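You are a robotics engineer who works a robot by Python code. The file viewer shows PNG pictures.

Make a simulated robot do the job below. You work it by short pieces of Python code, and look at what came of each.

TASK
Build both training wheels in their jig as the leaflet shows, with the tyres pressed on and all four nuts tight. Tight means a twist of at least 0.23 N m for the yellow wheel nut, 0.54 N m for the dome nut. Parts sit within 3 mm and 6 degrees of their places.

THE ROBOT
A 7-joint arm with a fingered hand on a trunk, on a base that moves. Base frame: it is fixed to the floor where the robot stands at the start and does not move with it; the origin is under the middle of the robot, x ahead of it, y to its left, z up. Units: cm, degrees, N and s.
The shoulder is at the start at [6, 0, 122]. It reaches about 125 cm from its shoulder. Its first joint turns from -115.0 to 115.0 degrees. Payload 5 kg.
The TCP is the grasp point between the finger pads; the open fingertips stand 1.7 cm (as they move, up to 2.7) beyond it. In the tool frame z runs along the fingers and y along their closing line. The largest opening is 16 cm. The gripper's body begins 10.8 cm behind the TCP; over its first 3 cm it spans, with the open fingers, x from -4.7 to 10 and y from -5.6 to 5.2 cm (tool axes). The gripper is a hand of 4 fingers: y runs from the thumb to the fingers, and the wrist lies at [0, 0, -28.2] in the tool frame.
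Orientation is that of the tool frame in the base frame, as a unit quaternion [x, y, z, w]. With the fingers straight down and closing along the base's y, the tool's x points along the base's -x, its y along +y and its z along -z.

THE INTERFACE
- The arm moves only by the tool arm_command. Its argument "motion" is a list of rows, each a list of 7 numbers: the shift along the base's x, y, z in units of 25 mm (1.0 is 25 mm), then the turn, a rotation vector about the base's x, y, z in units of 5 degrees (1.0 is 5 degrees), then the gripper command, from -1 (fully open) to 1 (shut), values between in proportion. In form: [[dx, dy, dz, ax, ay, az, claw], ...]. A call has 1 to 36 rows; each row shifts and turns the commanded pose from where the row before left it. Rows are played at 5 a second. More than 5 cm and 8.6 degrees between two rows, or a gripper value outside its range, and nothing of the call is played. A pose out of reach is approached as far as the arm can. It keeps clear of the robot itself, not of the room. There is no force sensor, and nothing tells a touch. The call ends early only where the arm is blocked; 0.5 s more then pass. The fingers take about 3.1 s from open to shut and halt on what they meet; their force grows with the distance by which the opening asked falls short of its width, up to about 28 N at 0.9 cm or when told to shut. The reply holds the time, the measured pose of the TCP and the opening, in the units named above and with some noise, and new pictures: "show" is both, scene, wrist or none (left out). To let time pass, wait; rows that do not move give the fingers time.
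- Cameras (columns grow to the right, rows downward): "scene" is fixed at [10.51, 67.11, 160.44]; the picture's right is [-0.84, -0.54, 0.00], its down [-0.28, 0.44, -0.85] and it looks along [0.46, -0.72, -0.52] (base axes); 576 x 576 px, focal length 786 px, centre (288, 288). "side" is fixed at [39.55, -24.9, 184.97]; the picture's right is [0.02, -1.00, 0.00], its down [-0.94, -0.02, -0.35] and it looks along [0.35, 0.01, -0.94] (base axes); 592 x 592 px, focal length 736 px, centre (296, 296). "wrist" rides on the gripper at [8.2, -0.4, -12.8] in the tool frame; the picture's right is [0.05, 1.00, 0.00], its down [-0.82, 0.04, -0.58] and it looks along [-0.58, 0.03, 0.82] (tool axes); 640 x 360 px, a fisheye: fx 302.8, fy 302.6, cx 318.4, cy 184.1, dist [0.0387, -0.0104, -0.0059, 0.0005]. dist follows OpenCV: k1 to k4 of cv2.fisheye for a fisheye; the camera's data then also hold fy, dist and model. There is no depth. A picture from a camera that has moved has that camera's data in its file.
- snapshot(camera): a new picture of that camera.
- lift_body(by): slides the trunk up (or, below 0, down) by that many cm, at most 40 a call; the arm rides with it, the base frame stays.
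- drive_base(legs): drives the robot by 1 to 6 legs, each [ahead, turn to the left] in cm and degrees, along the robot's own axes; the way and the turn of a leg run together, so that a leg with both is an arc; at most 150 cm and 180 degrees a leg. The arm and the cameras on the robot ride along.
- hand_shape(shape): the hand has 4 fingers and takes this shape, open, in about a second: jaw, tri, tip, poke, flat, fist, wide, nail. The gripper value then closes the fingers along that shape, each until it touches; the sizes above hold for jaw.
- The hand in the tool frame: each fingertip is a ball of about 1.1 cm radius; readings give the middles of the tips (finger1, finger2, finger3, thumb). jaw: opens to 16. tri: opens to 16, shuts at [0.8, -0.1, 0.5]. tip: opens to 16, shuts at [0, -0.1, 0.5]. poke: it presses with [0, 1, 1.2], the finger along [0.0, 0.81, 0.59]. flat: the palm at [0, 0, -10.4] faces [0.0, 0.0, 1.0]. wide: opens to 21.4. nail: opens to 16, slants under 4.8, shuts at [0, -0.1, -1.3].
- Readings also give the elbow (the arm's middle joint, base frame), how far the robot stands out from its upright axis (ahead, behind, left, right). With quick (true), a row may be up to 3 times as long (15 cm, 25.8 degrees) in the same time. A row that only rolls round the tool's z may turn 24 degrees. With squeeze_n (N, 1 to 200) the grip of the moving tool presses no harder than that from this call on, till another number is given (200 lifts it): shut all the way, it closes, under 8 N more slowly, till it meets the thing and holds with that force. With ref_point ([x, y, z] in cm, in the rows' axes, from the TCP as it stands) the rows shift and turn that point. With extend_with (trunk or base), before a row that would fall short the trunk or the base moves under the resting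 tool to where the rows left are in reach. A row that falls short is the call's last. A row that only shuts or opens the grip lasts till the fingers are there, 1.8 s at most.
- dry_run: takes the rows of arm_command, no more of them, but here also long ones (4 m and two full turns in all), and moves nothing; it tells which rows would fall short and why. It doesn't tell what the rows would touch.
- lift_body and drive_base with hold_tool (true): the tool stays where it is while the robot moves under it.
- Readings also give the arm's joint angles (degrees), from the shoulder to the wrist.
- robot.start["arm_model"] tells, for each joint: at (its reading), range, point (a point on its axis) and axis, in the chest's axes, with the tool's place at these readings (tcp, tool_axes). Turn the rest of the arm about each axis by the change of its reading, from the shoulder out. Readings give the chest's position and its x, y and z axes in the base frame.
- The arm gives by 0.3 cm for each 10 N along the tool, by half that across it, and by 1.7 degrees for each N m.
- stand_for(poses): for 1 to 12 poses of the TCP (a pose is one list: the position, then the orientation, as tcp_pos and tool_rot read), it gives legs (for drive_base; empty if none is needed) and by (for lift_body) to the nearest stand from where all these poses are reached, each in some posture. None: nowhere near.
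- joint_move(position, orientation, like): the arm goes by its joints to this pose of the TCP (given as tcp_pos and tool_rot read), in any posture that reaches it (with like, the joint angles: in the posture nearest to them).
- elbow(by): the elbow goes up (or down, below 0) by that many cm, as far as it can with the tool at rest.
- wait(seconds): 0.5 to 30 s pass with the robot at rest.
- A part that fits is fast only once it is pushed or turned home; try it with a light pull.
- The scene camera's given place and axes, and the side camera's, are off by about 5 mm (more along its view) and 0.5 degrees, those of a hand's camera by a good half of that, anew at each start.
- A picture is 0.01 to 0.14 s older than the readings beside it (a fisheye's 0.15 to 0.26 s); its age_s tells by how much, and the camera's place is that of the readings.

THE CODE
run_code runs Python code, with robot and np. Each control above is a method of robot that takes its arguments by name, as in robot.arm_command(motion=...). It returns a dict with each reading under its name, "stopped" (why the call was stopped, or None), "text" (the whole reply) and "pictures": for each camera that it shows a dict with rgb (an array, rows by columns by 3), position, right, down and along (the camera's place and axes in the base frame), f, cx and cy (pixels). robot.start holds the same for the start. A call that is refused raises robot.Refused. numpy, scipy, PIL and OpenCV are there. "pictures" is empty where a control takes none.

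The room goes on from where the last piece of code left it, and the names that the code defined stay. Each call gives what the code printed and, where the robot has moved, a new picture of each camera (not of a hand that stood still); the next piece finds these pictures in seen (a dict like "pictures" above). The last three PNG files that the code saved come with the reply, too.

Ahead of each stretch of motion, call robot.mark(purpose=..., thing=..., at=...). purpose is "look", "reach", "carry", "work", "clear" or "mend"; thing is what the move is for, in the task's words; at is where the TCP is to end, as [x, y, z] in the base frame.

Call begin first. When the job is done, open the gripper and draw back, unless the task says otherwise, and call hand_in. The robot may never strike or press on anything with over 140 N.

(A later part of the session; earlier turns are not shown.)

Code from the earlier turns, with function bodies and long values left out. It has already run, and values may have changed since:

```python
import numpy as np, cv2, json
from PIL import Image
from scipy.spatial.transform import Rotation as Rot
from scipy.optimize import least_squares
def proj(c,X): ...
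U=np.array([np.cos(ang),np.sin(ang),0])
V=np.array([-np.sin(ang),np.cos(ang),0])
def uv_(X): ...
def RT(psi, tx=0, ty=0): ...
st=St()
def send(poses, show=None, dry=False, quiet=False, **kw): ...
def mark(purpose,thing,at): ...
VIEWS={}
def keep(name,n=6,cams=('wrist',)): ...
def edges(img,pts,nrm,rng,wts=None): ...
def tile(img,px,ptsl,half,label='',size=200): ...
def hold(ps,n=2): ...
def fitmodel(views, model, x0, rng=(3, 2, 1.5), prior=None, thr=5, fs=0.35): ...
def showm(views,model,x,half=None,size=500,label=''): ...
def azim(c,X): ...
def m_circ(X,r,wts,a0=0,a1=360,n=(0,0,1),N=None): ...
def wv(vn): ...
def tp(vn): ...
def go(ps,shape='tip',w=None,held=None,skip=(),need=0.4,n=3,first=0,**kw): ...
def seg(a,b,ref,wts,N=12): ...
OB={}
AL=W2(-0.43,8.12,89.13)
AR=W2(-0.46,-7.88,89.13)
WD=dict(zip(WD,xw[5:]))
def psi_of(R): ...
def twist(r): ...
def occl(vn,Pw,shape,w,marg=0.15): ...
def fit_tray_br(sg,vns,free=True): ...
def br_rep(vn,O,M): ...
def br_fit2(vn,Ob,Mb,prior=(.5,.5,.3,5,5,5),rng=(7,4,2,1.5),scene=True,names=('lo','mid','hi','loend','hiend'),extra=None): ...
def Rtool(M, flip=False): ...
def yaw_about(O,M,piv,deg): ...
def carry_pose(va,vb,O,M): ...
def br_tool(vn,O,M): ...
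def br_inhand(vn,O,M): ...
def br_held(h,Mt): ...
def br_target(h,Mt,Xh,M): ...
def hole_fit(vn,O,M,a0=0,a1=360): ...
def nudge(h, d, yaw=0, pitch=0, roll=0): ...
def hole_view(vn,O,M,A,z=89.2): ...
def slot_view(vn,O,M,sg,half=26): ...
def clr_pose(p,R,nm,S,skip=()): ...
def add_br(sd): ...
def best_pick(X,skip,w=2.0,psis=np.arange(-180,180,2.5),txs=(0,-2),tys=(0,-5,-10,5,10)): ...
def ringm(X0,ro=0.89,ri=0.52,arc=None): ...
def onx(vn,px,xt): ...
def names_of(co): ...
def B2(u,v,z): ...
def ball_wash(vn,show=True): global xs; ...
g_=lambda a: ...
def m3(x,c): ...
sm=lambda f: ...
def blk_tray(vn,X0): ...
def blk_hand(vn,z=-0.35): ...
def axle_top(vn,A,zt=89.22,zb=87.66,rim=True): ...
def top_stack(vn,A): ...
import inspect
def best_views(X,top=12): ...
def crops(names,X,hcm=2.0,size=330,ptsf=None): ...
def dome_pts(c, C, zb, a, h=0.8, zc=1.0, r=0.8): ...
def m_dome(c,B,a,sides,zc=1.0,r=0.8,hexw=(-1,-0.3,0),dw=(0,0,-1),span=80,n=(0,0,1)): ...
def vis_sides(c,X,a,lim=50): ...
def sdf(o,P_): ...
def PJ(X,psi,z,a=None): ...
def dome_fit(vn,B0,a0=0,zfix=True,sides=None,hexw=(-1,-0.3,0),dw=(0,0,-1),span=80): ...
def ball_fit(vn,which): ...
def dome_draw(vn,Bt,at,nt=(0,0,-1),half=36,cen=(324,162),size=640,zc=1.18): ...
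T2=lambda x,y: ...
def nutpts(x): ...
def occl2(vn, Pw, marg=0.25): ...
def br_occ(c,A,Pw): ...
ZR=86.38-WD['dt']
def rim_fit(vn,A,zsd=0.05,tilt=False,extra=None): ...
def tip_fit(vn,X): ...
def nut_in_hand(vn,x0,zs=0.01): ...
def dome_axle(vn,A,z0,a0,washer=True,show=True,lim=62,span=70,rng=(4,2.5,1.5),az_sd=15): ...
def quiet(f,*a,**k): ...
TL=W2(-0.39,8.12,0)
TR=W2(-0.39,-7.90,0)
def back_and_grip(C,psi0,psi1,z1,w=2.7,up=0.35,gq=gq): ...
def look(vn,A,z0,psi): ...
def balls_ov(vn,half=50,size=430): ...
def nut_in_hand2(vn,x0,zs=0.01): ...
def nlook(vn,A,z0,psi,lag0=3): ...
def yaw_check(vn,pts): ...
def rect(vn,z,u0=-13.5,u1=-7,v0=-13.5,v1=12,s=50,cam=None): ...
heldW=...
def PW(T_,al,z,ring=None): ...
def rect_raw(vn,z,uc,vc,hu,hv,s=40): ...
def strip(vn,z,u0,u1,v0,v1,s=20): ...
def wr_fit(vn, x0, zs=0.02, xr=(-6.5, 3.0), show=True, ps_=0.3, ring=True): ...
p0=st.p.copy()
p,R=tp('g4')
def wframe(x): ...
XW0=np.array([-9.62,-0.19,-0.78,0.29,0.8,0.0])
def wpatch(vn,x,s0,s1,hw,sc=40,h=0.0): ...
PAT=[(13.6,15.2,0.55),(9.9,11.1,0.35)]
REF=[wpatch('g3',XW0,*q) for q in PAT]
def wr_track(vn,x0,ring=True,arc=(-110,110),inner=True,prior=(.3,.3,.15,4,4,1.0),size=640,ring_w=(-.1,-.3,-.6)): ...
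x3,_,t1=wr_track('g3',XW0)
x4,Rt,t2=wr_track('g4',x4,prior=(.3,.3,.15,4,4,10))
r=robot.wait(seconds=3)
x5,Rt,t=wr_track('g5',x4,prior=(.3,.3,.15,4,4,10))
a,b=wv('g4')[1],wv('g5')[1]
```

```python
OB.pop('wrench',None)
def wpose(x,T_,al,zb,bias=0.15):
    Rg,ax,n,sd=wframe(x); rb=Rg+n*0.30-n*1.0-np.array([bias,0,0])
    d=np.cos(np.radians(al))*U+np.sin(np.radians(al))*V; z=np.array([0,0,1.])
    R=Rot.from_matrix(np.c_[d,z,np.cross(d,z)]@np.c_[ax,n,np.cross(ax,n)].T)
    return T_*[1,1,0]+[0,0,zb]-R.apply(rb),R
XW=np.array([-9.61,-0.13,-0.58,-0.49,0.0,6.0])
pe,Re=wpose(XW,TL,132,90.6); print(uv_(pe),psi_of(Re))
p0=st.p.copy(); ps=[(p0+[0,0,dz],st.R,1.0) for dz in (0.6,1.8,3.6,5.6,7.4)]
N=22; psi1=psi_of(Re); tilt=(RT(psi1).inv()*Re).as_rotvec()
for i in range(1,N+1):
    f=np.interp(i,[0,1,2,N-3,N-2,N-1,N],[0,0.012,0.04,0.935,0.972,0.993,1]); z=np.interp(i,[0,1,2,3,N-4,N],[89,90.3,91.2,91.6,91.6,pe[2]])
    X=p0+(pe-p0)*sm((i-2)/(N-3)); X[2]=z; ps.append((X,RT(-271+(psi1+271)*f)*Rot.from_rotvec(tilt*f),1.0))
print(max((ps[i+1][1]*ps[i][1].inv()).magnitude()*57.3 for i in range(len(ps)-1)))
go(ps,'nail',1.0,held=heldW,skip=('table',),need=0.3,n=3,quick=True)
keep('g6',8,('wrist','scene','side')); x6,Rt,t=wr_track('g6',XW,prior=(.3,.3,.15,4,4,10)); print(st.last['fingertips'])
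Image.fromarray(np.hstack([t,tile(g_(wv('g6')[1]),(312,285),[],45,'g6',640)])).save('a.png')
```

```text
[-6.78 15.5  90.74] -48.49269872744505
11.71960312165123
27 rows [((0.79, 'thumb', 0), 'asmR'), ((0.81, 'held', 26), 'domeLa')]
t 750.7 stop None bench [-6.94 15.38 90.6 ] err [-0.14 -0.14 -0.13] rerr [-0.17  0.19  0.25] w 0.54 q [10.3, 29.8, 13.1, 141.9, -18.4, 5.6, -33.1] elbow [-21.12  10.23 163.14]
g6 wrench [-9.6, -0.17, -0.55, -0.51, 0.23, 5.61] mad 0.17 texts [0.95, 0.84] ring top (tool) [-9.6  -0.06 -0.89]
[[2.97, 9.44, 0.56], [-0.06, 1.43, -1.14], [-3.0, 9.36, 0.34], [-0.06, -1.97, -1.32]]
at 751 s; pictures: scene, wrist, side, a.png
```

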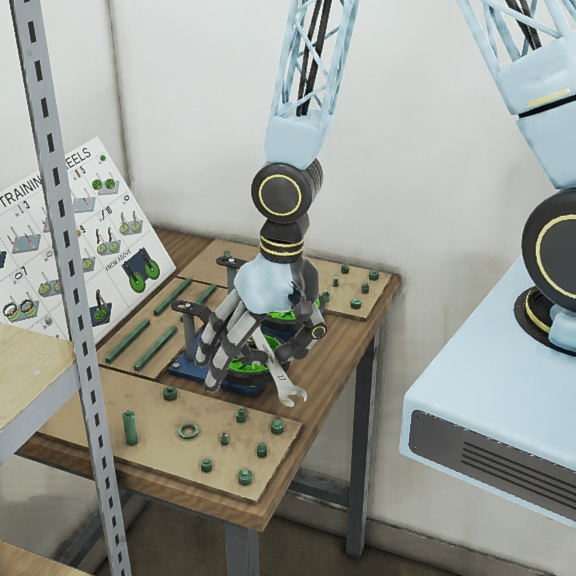

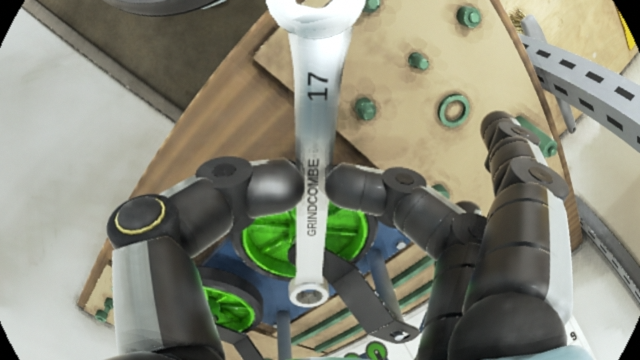

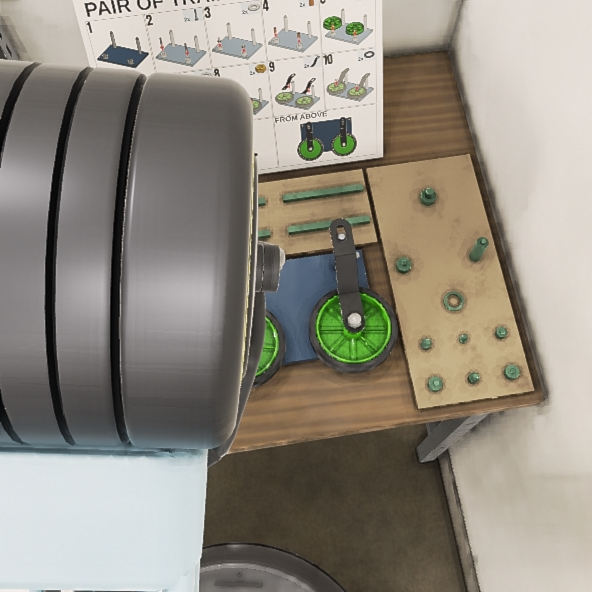

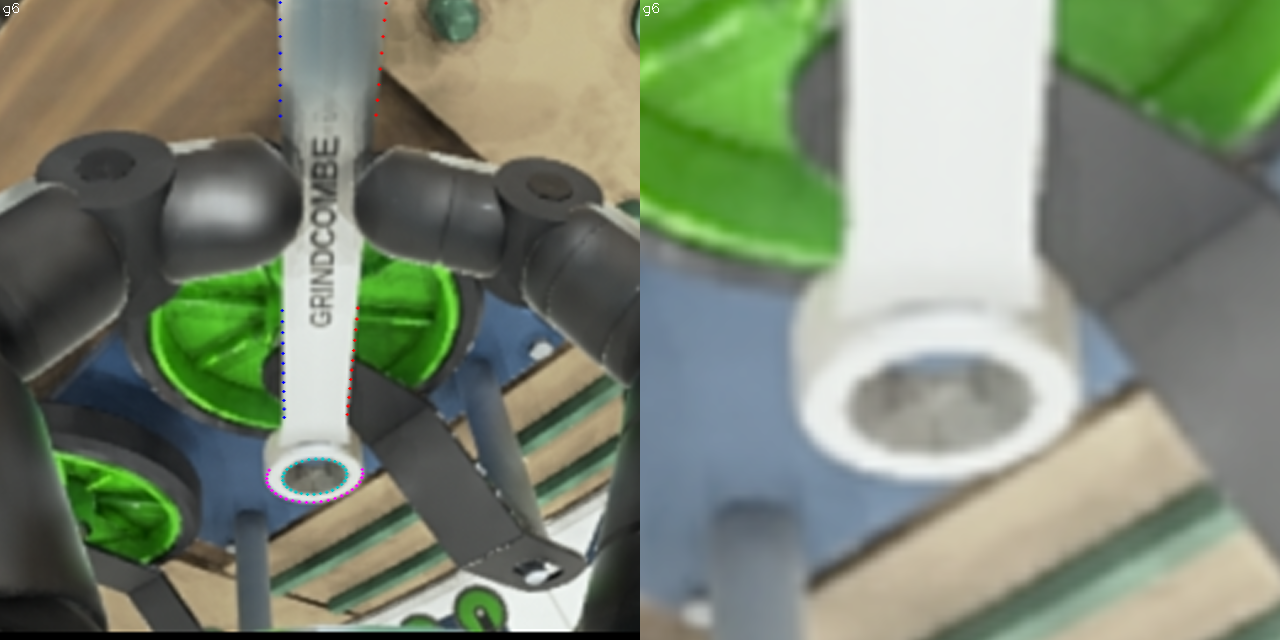

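```python
def wr_occ(vn,x,Pw,marg=4):
    c,im=wv(vn); p,R=tp(vn); Rg,ax,n,sd=wframe(x); q=proj(c,Pw); bad=np.zeros(len(q),bool); th=np.linspace(0,6.28,16)
    parts=[np.array([Rg+ax*s_+sd*t_+n*h_ for s_ in (a,b) for t_ in (-1.05,1.05) for h_ in (0,-0.45)]) for a,b in ((1,4),(4,8),(8,12),(12,16))]
    parts.append(np.array([Rg+1.4*(np.cos(t_)*ax+np.sin(t_)*sd)+n*h_ for t_ in th for h_ in (0.3,-0.7)]))
    for P_ in parts:
        hull=cv2.convexHull(proj(c,p+R.apply(P_)).astype(np.float32)); bad|=np.array([cv2.pointPolygonTest(hull,(float(a),float(b)),True)>-marg for a,b in q])
    return bad
def asm_fit(vn,A,xw,x0=None,tilt=False,zsd=0.15,size=640):
    c,im=wv(vn); p,R=tp(vn); az=azim(c,A); A=A*[1,1,0]
    def parts(x):
        n=np.array([0,0,1.])+x[3]*U+x[4]*V; n/=np.linalg.norm(n); e1=U-n*(U@n); e1/=np.linalg.norm(e1); e2=np.cross(n,e1)
        S0=A+x[0]*U+x[1]*V+[0,0,ZR+x[2]]; at=lambda z:S0+n*(z-ZR); a=np.radians(x[5]); b1=np.cos(a)*e1+np.sin(a)*e2; b2=np.cross(n,b1)
        Bc=at(87.66)+x[6]*e1+x[7]*e2; o=[m_circ(S0,WD['ri'],(0,1,0),az-80,az+80,n,N=40),m_circ(S0,WD['rt']+0.06,(0,-1,0),az+70,az+290,n,N=70)]
        nb=[]
        for sg in (1,-1):
            near=(sg*b2)@(c['pos']-Bc)>0; dn=n*(0.29 if near else 0)
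            nb.append(seg(Bc+sg*1.5*b2+0.2*b1-dn,Bc+sg*1.5*b2+4.0*b1-dn,-sg*b2,(0,1,-0.3),12))
        P1=m_circ(Bc,1.5,(0,1,-0.3),x[5]+95,x[5]+265,n,N=22); out_=(P1[0]-Bc)@((c['pos']-Bc)*[1,1,0])>0
        nb.append((P1[0]-np.outer(out_*0.29,n),P1[1],P1[2],P1[3]))
        return o,nb,at
    x0=np.zeros(8) if x0 is None else np.array(x0,float)
    o,nb,at=parts(x0); ks=[]
    for i,a in enumerate(o+nb):
        k=~(occl(vn,a[0],'nail',0.9,0.35)|wr_occ(vn,xw,a[0]))
        if i<2: k&=~br_occ(c,A,a[0])
        else:   # only where the green wheel is behind
            d=a[0]-c['pos']; Y=c['pos']+d*((ZR-c['pos'][2])/d[:,2])[:,None]; k&=np.linalg.norm((Y-A)[:,:2],axis=1)<4.7
        ks.append(k)
    def m(x,c):
        o,nb,at=parts(x); return [(a[0][k],a[1][k],a[2][k],a[3]) for a,k in zip(o+nb,ks) if k.sum()]
    ts=0.05 if tilt else 1e-4
    x=fitmodel([(c,im)],m,x0,prior=[.4,.4,zsd,ts,ts,1.0,0.04,0.04],rng=(4,2.5,1.5),thr=4)
    o,nb,at=parts(x); return x,at,showm([(c,im)],m,x,size=size,label=vn)[0]
xa,at,t=asm_fit('g6',TL,x6); p,R=tp('g6'); Rg,ax,n,sd=wframe(x6); rb=p+R.apply(Rg-0.7*n)
print('nut axis',uv_(at(88.7)),'ring bottom',uv_(rb),'ring - nut',uv_(rb)-uv_(at(88.7)),'normal',R.apply(n)@np.c_[U,V])
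xb,at2,t2=asm_fit('g6',TL,x6,tilt=True); print(uv_(rb)-uv_(at2(88.7)))
Image.fromarray(np.hstack([t,t2])).save('a.png')
```

```text
fit n 57 mad 0.11 inl 0.93 x [-0.178, 0.145, -0.061, 0.0, -0.0, -2.472, 0.007, -0.038] sd [0.037, 0.039, 0.035, 0.0, 0.0, 1.259, 0.04, 0.049]
nut axis [-0.57  8.27 88.64] ring bottom [-0.65  8.12 90.47] ring - nut [-0.08 -0.14  1.83] normal [-0.  0.]
fit n 57 mad 0.08 inl 0.91 x [-0.135, 0.097, -0.055, 0.013, -0.012, -1.752, -0.011, -0.014] sd [0.048, 0.066, 0.044, 0.009, 0.008, 1.329, 0.041, 0.047]
[-0.16 -0.06  1.82]
at 751 s; pictures: a.png
```

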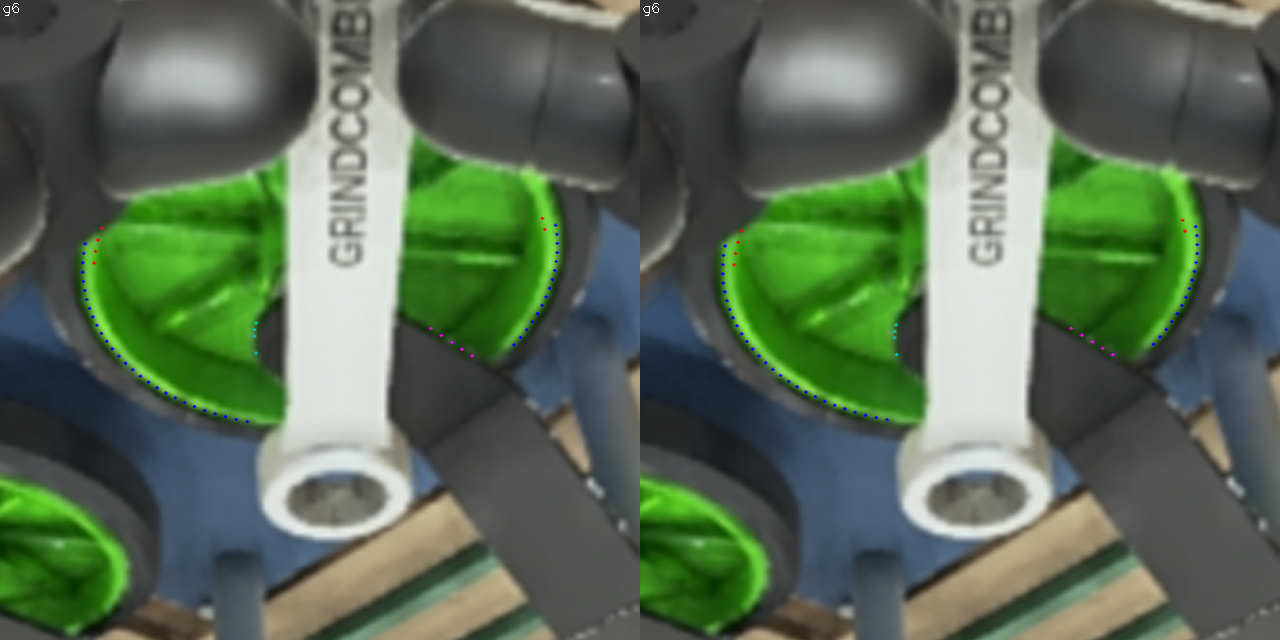

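```python
e=0.10*U+0.12*V; p0=st.p.copy()
send(hold([(p0+e*min(1,f*2.5)-[0,0,1.5*f],st.R,1.0) for f in (0.15,0.4,0.65,0.87,1.0)],3),show='wrist')
def wlook(vn,A,xw,xa0=None,tilt=True):
    keep(vn,8); x,Rt,t=wr_track(vn,xw,prior=(.3,.3,.15,6,6,6),inner=False); xa,at,t2=quiet(asm_fit,vn,A,x,xa0,tilt,size=430)
    p,R=tp(vn); Rg,ax,n,sd=wframe(x); rb=p+R.apply(Rg-0.7*n); d=R.apply(ax)
    print('  asm',np.round(xa,3).tolist(),'nut axis',uv_(at(88.4))[:2],'ring bottom z %.2f'%(rb[2]-xa[2]),'ring - nut',(uv_(rb)-uv_(at(rb[2]-xa[2])))[:2],'alpha %.1f'%np.degrees(np.arctan2(d@V,d@U)),'normal deg',np.degrees(R.apply(n)@np.c_[U,V]),'twist',twist(st.last))
    c,im=wv(vn); t3=tile(g_(im),proj(c,rb+[0,0,0.8]),[],32,vn,430)
    return x,xa,np.hstack([cv2.resize(t,(430,430),interpolation=cv2.INTER_AREA),t2,t3])
x7,xa7,t=wlook('g7',TL,x6,xa); Image.fromarray(t).save('a.png')
```

```text
t 752.3 stop None bench [-6.81 15.54 89.22] err [-0.12 -0.1  -0.01] rerr [-0.07  0.12  0.06] w 0.53 q [8.3, 31.8, 11.1, 141.6, -18.7, 3.6, -32.6] elbow [-19.46  10.49 162.15]
g7 wrench [-9.61, -0.17, -0.54, -0.53, 0.24, 5.26] mad 0.15 texts [0.96, 0.87] ring top (tool) [-9.61 -0.05 -0.88]
  asm [-0.213, 0.139, 0.065, 0.006, -0.001, -2.718, 0.048, -0.039] nut axis [-0.59  8.26] ring bottom z 89.01 ring - nut [0.05 0.01] alpha 132.1 normal deg [-0.58 -0.26] twist [-0.02  0.12  0.07]
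at 752 s; pictures: scene, wrist, side, a.png
```

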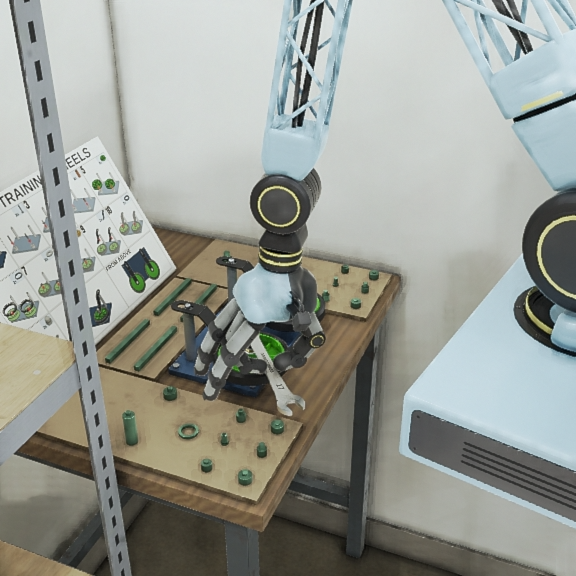

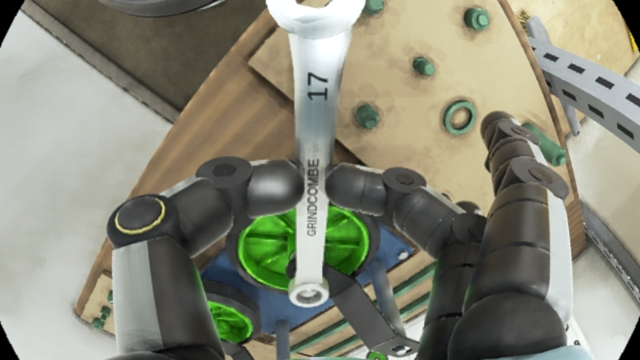

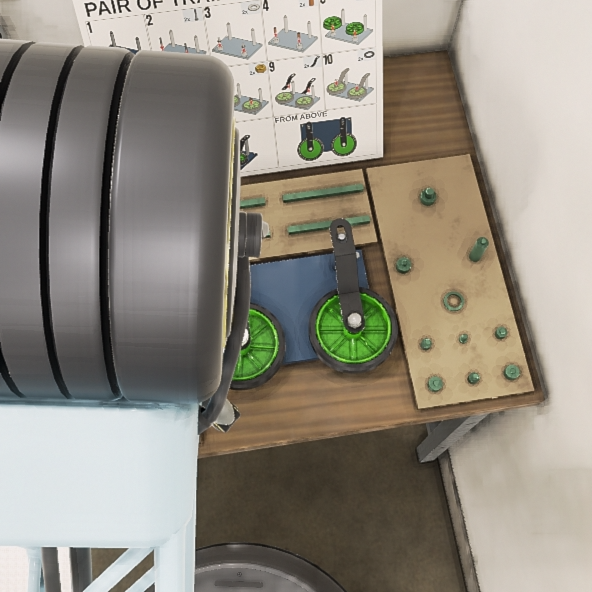

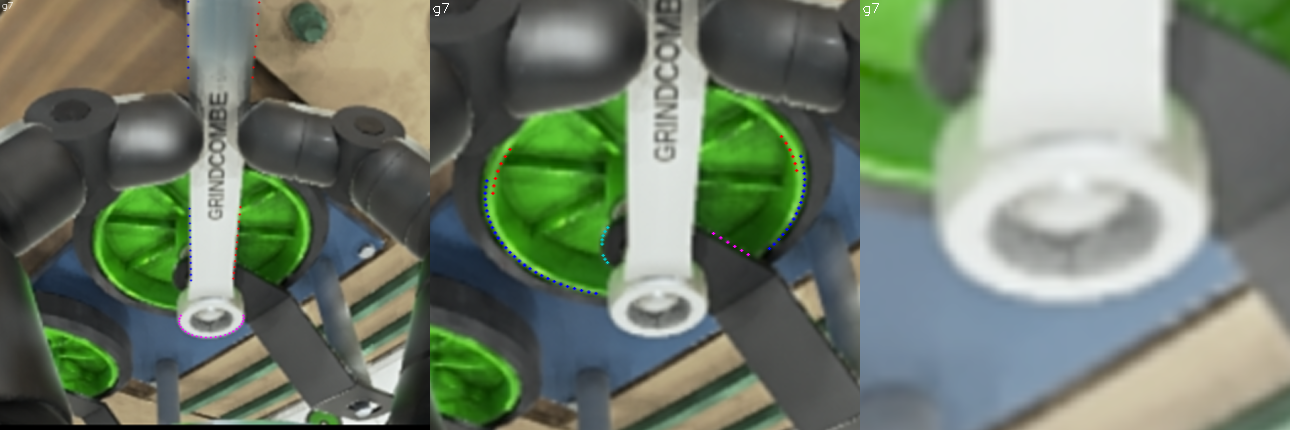

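```python
p0=st.p.copy(); e=-0.03*U
send(hold([(p0+e-[0,0,dz],st.R,1.0) for dz in (0.2,0.4,0.6)],3),show='wrist')
x8,xa8,t=wlook('g8',TL,x7,xa7); Image.fromarray(t).save('a.png')
```

```text
t 753.6 stop None bench [-6.91 15.5  88.63] err [-0.18 -0.16 -0.  ] rerr [-0.25 -0.17  0.06] w 0.54 q [7.1, 32.5, 9.9, 141.7, -18.8, 2.5, -32.5] elbow [-18.73  11.08 161.71]
g8 wrench [-9.62, -0.17, -0.53, -0.6, 1.4, 5.63] mad 0.10 texts [0.95, 0.89] ring top (tool) [-9.61 -0.04 -1.07]
  asm [-0.272, 0.174, 0.039, -0.002, -0.003, -2.105, 0.094, -0.057] nut axis [-0.67  8.29] ring bottom z 88.69 ring - nut [ 0.04 -0.09] alpha 132.0 normal deg [-1.34  1.07] twist [-0.17  0.05  0.21]
at 754 s; pictures: scene, wrist, side, a.png
```

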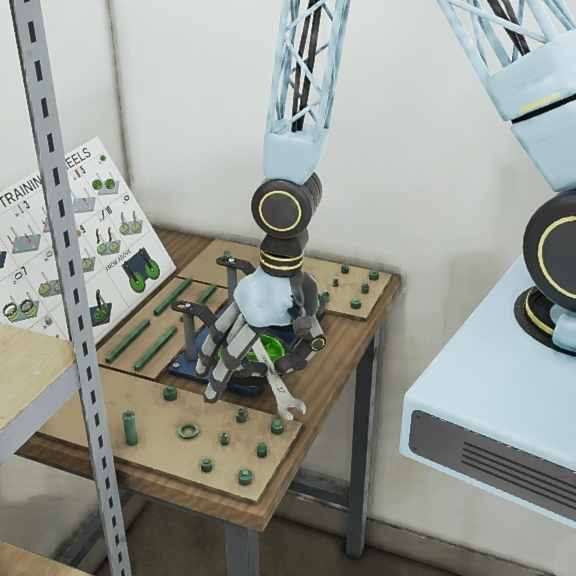

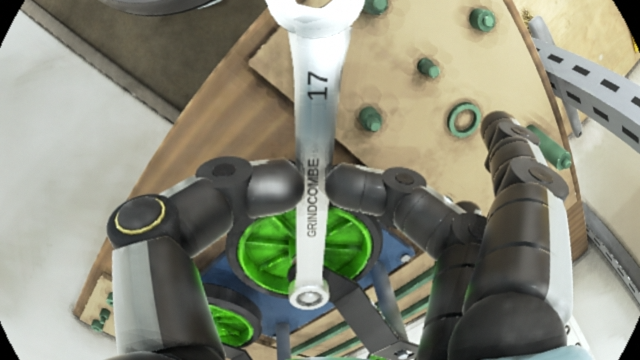

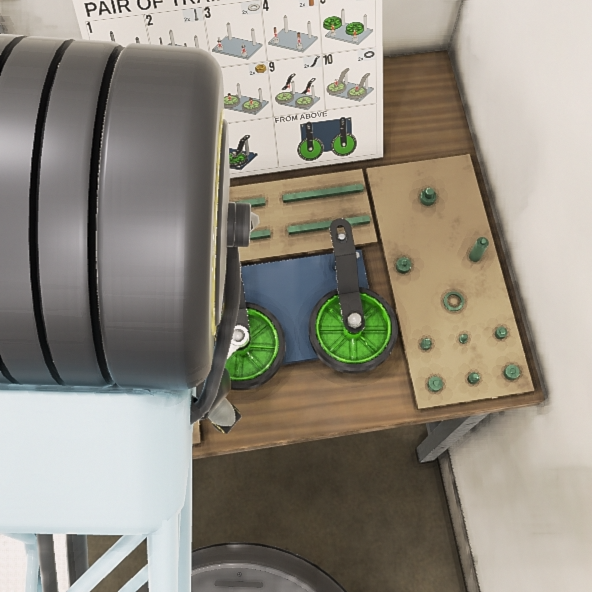

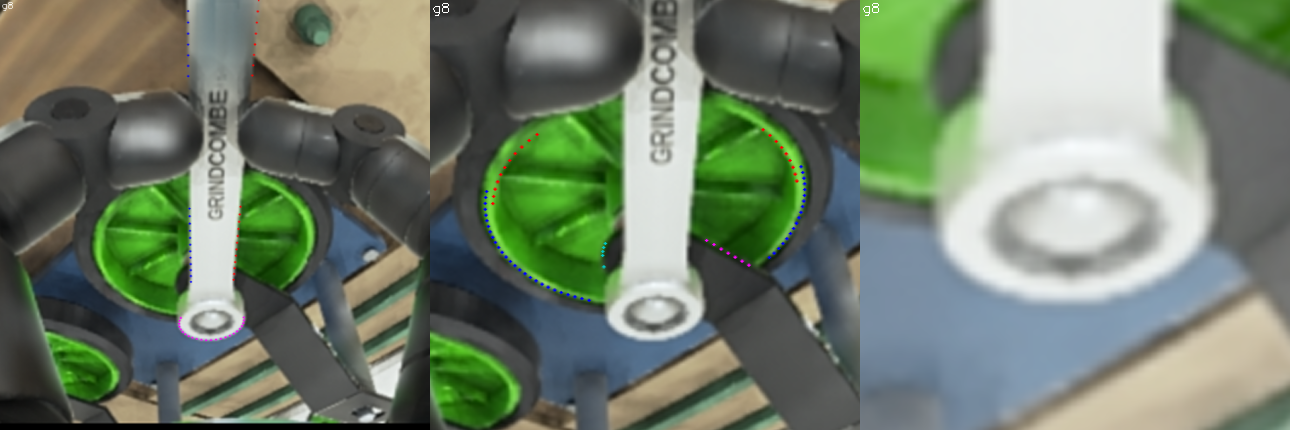

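```python
keep('g8s',12,('wrist','side','scene'))
sd_=VIEWS['g8s']['side']['rgb']
Image.fromarray(np.hstack([tile(sd_,(238,336),[],18,'side',600),tile(VIEWS['f4']['side']['rgb'],(354,320),[],18,'right nut',600)])).save('a.png')
# hex angles from the best free views
for vn,A,a0 in (('g1',AR,-61),('g4',AR,-61),('f4',AL,-108),('e17',AR,-121)):
    c,im=wv(vn); X=A*[1,1,0]+[0,0,88.4]; print(vn,proj(c,X),azim(c,X))
ts=[]
for vn,A in (('f4',TL),('e17',TR),('g1',TR),('f3_2',TR)):
    c,im=wv(vn); s=np.linspace(1.6,-1.6,400); uu,vv=np.meshgrid(s,s,indexing='ij'); X=A+uu[...,None]*U+vv[...,None]*V+[0,0,88.72]; px=proj(c,X).astype(np.float32)
    ts.append(g_(cv2.remap(im,px[...,0],px[...,1],cv2.INTER_CUBIC)))
Image.fromarray(np.hstack(ts)).save('b.png')
```

```text
g1 [50.96 48.68] -175.85897577466608
g4 [-10.88  80.73] -175.26526898840046
f4 [313.6  176.43] -133.1432301368892
e17 [313.11 177.71] -155.984548615763
at 754 s; pictures: a.png, b.png
```

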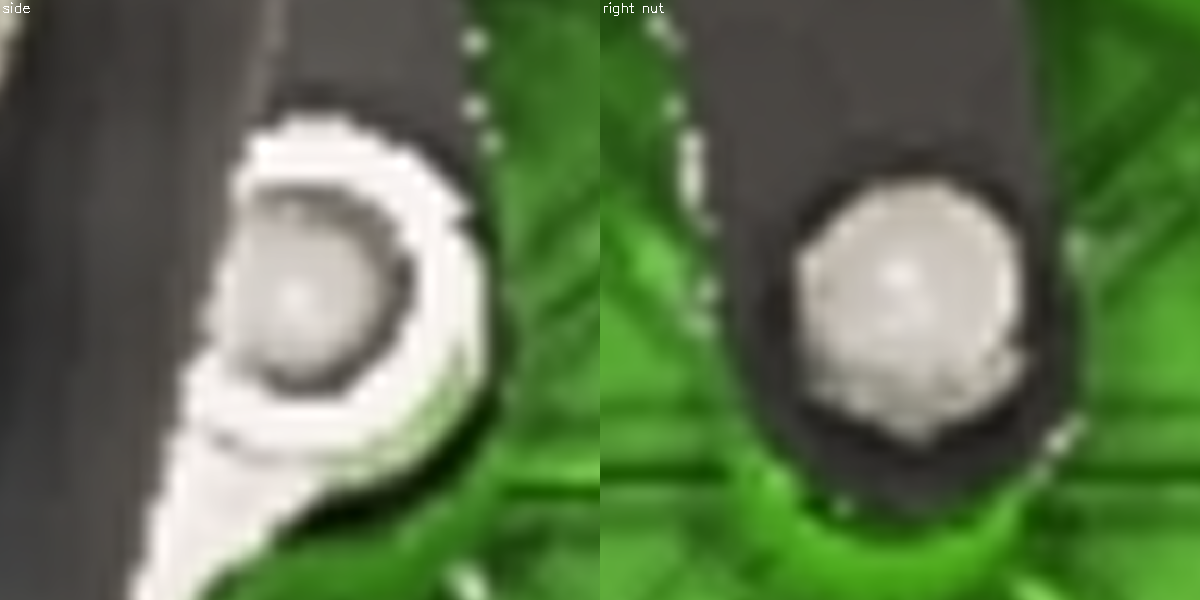

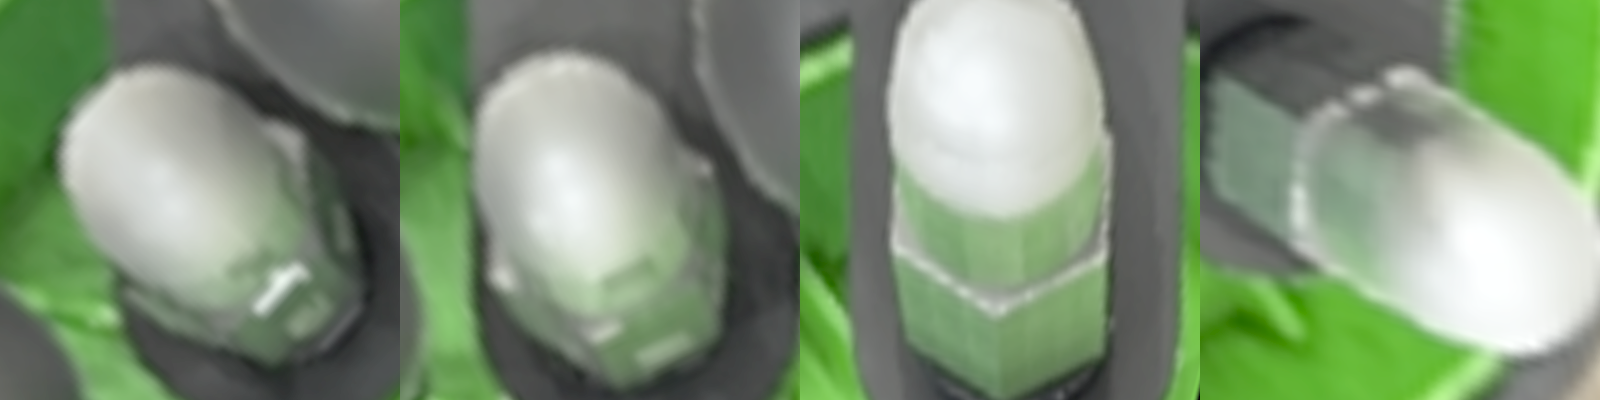

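```python
def ring_pt(x,bias=0.15): Rg,ax,n,sd=wframe(x); return Rg-0.5*n-np.array([bias,0,0])
def swing(da,h,step=1.5,d=np.zeros(3),yaw=0.0):
    # turn the hand by da about the vertical through the tool point h, shifting by d; yaw: extra turn about the TCP
    C=st.p+st.R.apply(h); n=max(1,int(np.ceil(max(abs(da),abs(yaw))/step-1e-6))); ps=[]
    for i in range(1,n+1):
        f=i/n; Q=Rot.from_euler('z',da*f,degrees=True); ps.append((C+Q.apply(st.p-C)+d*f,Rot.from_euler('z',yaw*f,degrees=True)*Q*st.R,1.0))
    return ps
mark('work','left dome nut',wpose(XW,TL,95,87.9)[0])
hR=ring_pt(XW); xw,xa=x8,xa8; ts=[]
for i in range(3):
    send(hold(swing(-4,hR,step=1.34,d=0.06*V*(i==0)),2),show='wrist',quiet=True)
    xw,xa,t=wlook('g9_%d'%i,TL,xw,xa); ts.append(t[:,860:])
    if xw[4]<0.8: break
Image.fromarray(np.hstack(ts)).save('a.png')
```

```text
g9_0 wrench [-9.62, -0.19, -0.52, -0.35, 0.33, 2.8] mad 0.08 texts [0.96, 0.89] ring top (tool) [-9.62 -0.12 -0.88]
  asm [-0.059, 0.205, 0.041, 0.009, 0.01, -2.171, 0.077, -0.074] nut axis [-0.43  8.35] ring bottom z 88.46 ring - nut [ 0.04 -0.09] alpha 128.2 normal deg [-2.7 -1.6] twist [-0.12 -0.01  0.29]
at 755 s; pictures: scene, wrist, side, a.png
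```

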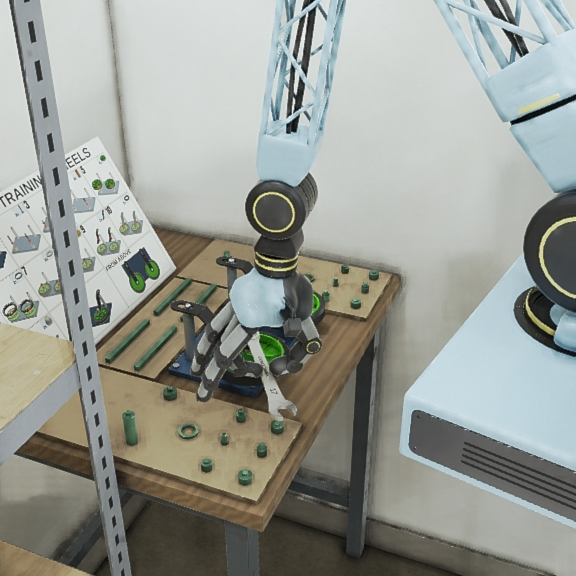

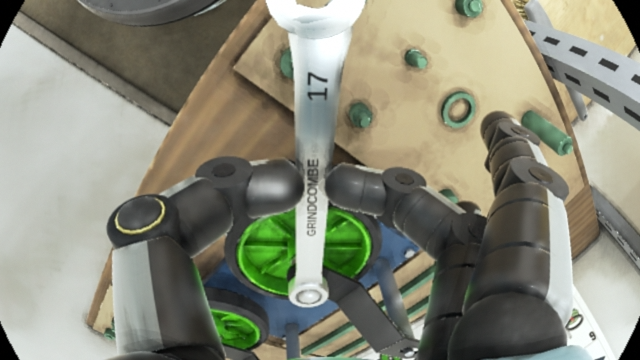

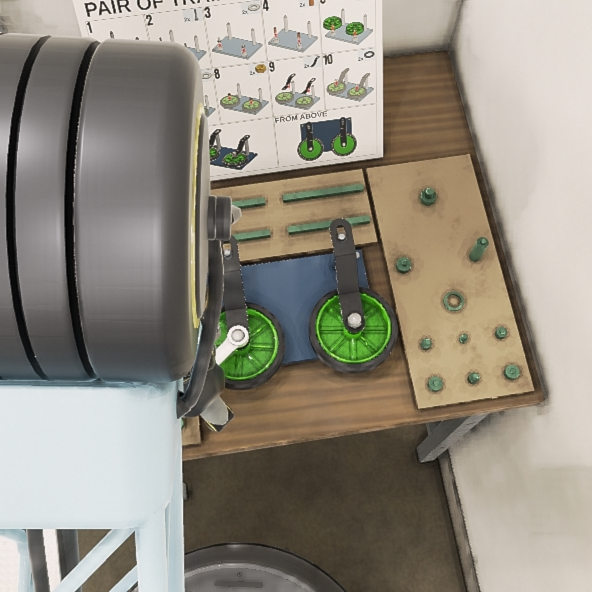

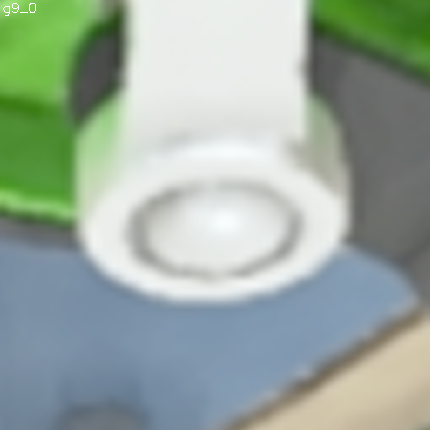

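```python
p0=st.p.copy()
send(hold([(p0-[0,0,dz],st.R,1.0) for dz in (0.2,0.4,0.55)],3),show='wrist')
xw,xa,t=wlook('g10',TL,xw,xa); Image.fromarray(t).save('a.png')
```

```text
t 756.0 stop None bench [-6.29 16.06 88.02] err [-0.1  -0.06 -0.06] rerr [-0.49 -0.33  0.34] w 0.54 q [4.2, 33.3, 7.9, 141.3, -16.6, 1.2, -29.8] elbow [-17.72  12.28 161.52]
g10 wrench [-9.6, -0.19, -0.57, -0.43, 2.34, 3.08] mad 0.13 texts [0.96, 0.88] ring top (tool) [-9.58 -0.1  -1.27]
  asm [-0.195, 0.313, 0.011, 0.001, 0.016, -2.447, 0.093, -0.118] nut axis [-0.58  8.47] ring bottom z 88.35 ring - nut [ 0.05 -0.11] alpha 128.0 normal deg [-3.97  0.56] twist [-0.35 -0.29  0.27]
at 756 s; pictures: scene, wrist, side, a.png
```

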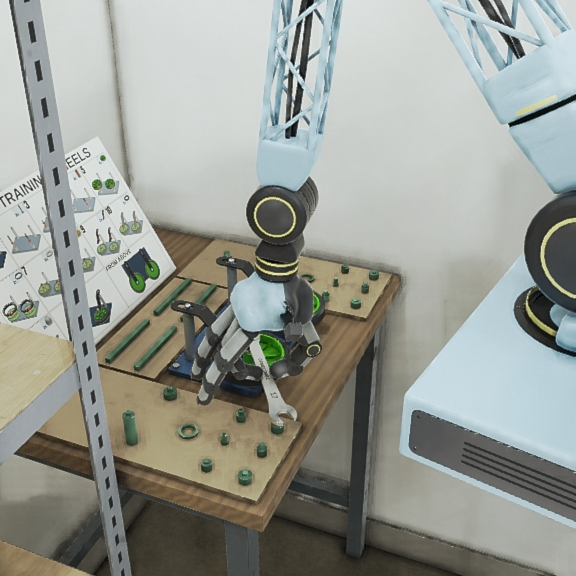

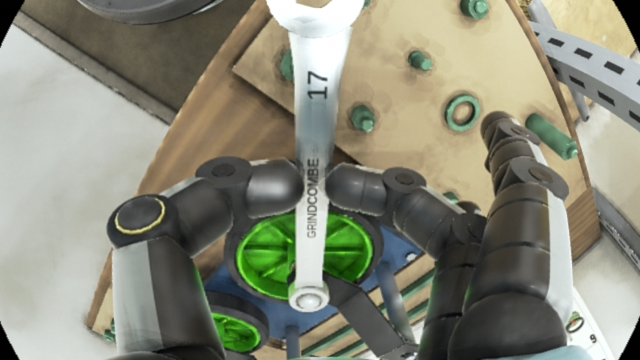

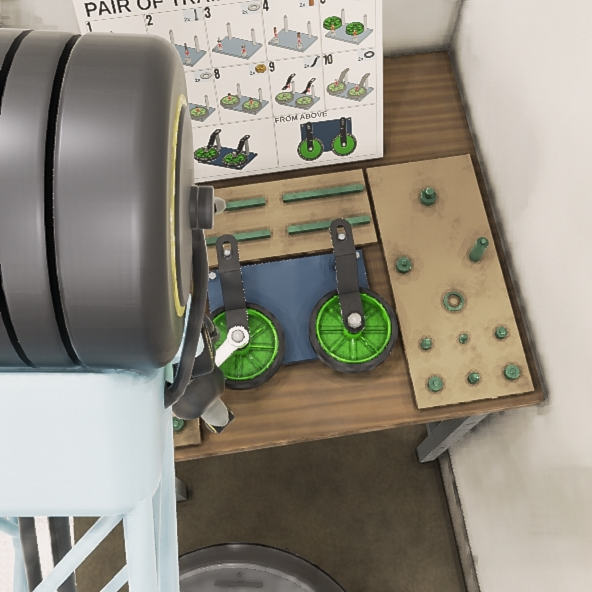

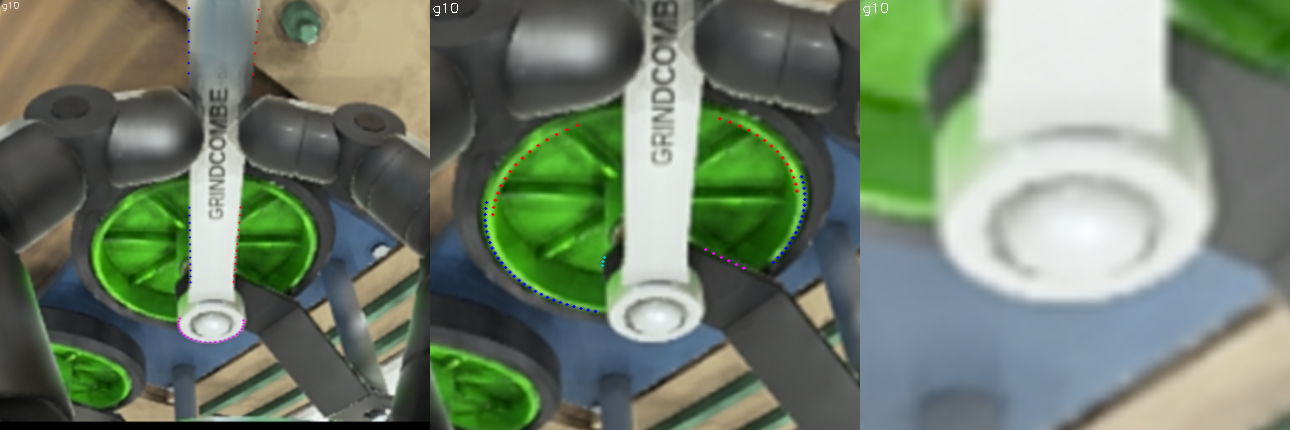

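```python
def level(h,nb,da=0.0,d=np.zeros(3),n=3):
    # nb: normal's lean (deg) along U,V to be taken out, turning about the tool point h
    nn=np.array([0,0,1.])+np.radians(nb[0])*U+np.radians(nb[1])*V; nn/=np.linalg.norm(nn); ax=np.cross(nn,[0,0,1.]); C=st.p+st.R.apply(h); ps=[]
    for i in range(1,n+1):
        f=i/n; Q=Rot.from_euler('z',da*f,degrees=True)*Rot.from_rotvec(ax*f); ps.append((C+Q.apply(st.p-C)+d*f,Q*st.R,1.0))
    return ps
send(hold(level(hR,(-3.4,0.9),da=1.0,d=-0.05*V),3),show='wrist')
xw,xa,t=wlook('g11',TL,xw,xa); Image.fromarray(t).save('a.png')
```

```text
t 757.3 stop None bench [-6.39 15.89 88.56] err [-0.07 -0.08  0.01] rerr [0.05 0.18 0.09] w 0.53 q [9.7, 33.6, 13.1, 138.9, -16.7, 8.3, -31.2] elbow [-18.65   9.46 160.85]
g11 wrench [-9.6, -0.19, -0.55, -0.41, 0.85, 4.08] mad 0.15 texts [0.95, 0.89] ring top (tool) [-9.59 -0.11 -0.99]
  asm [-0.185, 0.241, 0.024, 0.004, -0.003, -0.214, 0.11, -0.11] nut axis [-0.56  8.35] ring bottom z 88.02 ring - nut [ 0.02 -0.08] alpha 128.9 normal deg [ 1.56 -1.47] twist [-0.02  0.    0.06]
at 757 s; pictures: scene, wrist, side, a.png
```

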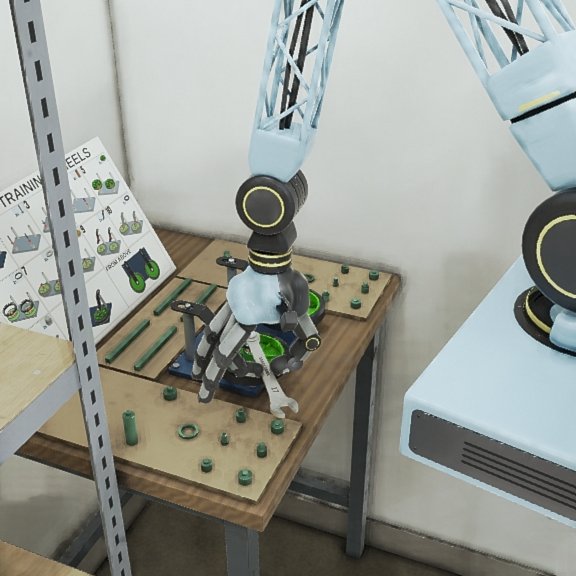

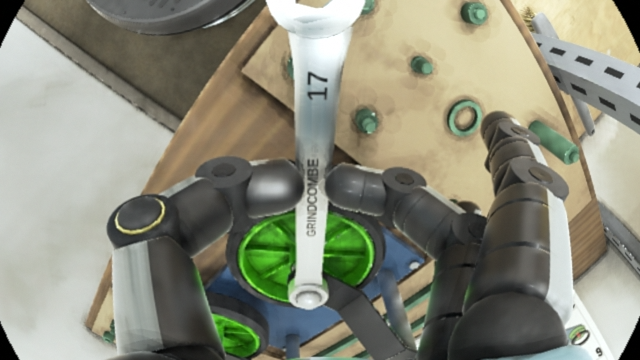

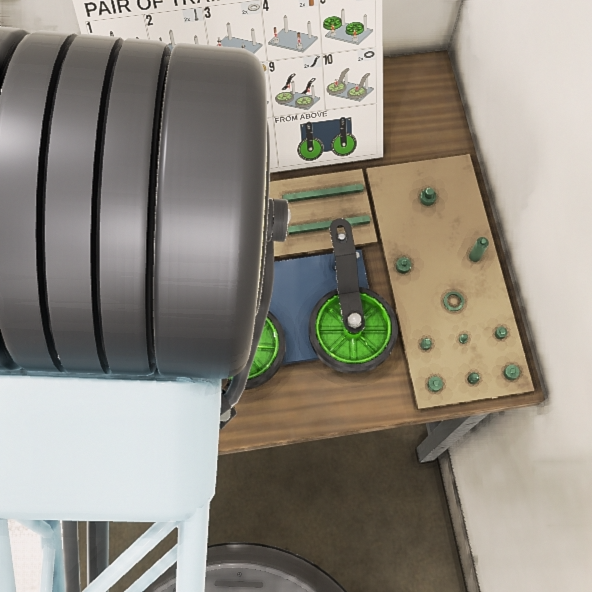

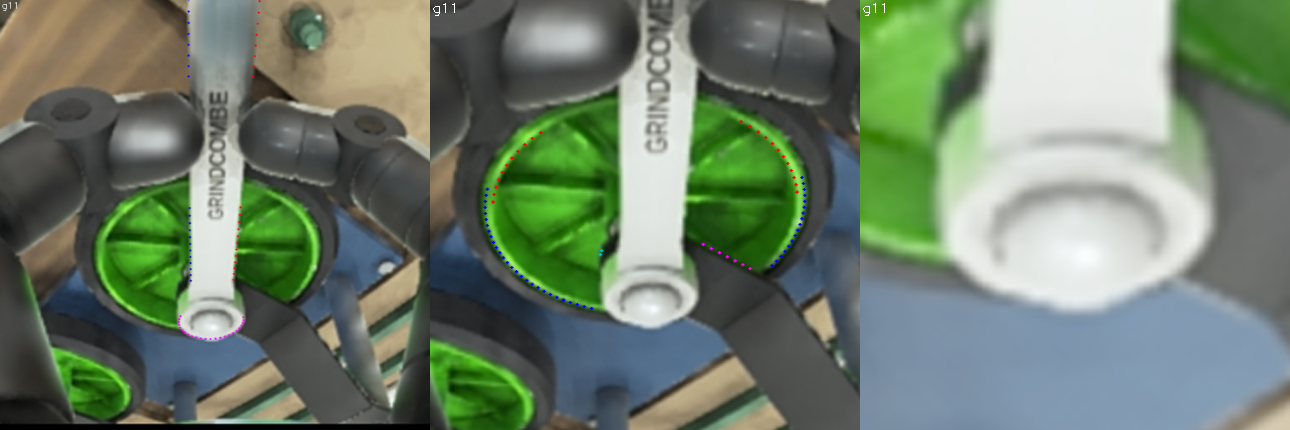

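```python
src=inspect.getsource(wr_track).replace("o.append(m_circ(Cw,1.365,ring_w,azr+arc[0],azr+arc[1],R.apply(n),N=24))",
 "o+=[m_circ(Cw,1.365,ring_w,azr+a0_,azr+a1_,R.apply(n),N=12) for a0_,a1_ in (((-100,-32),(37,105)) if ON[0] else ((arc[0],0),(0,arc[1])))]")
ON=[True]; exec(src)
xw,xa,t=wlook('g11',TL,xw,xa)
send(hold(level(hR,(1.0,-1.1),da=-4.0),3),show='wrist',quiet=True); xw,xa,t=wlook('g12_0',TL,xw,xa); ts=[t[:,430:]]
for i in range(1,3):
    if twist(st.last)[2]>0.7 or abs(xw[3]+0.45)>1.5: break
    send(hold(swing(-5,hR,step=1.7),3),show='wrist',quiet=True); xw,xa,t=wlook('g12_%d'%i,TL,xw,xa); ts.append(t[:,430:])
Image.fromarray(np.vstack(ts)).save('a.png')
```

```text
g11 wrench [-9.6, -0.19, -0.56, -0.36, 0.78, 3.83] mad 0.10 texts [0.96, 0.9] ring top (tool) [-9.59 -0.11 -0.99]
  asm [-0.187, 0.241, 0.026, 0.004, -0.003, 0.028, 0.119, -0.116] nut axis [-0.57  8.35] ring bottom z 88.01 ring - nut [ 0.02 -0.08] alpha 128.9 normal deg [ 1.41 -1.68] twist [-0.02  0.    0.06]
g12_0 wrench [-9.58, -0.19, -0.6, -0.46, 0.66, 3.86] mad 0.13 texts [0.96, 0.86] ring top (tool) [-9.57 -0.09 -1.01]
  asm [-0.169, 0.276, 0.03, 0.008, 0.0, -0.69, 0.123, -0.111] nut axis [-0.54  8.4 ] ring bottom z 87.98 ring - nut [ 0.05 -0.1 ] alpha 125.3 normal deg [ 0.43 -0.68] twist [0.18 0.23 0.46]
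g12_1 wrench [-9.56, -0.21, -0.64, -0.54, 0.44, 2.19] mad 0.08 texts [0.96, 0.82] ring top (tool) [-9.55 -0.11 -1.01]
  asm [-0.073, 0.207, -0.035, 0.008, 0.003, -0.909, 0.092, -0.072] nut axis [-0.44  8.34] ring bottom z 88.04 ring - nut [-0.01 -0.06] alpha 120.5 normal deg [-0.82 -1.49] twist [-0.22  0.11  0.52]
g12_2 wrench [-9.58, -0.21, -0.57, -0.93, 0.81, 3.46] mad 0.09 texts [0.96, 0.84] ring top (tool) [-9.58 -0.03 -1.01]
  asm [-0.128, 0.25, 0.008, 0.006, 0.007, -1.244, 0.091, -0.087] nut axis [-0.5   8.39] ring bottom z 88.02 ring - nut [ 0.   -0.09] alpha 116.0 normal deg [-0.08 -0.5 ] twist [-0.12  0.27  0.55]
at 761 s; pictures: scene, wrist, side, a.png
```

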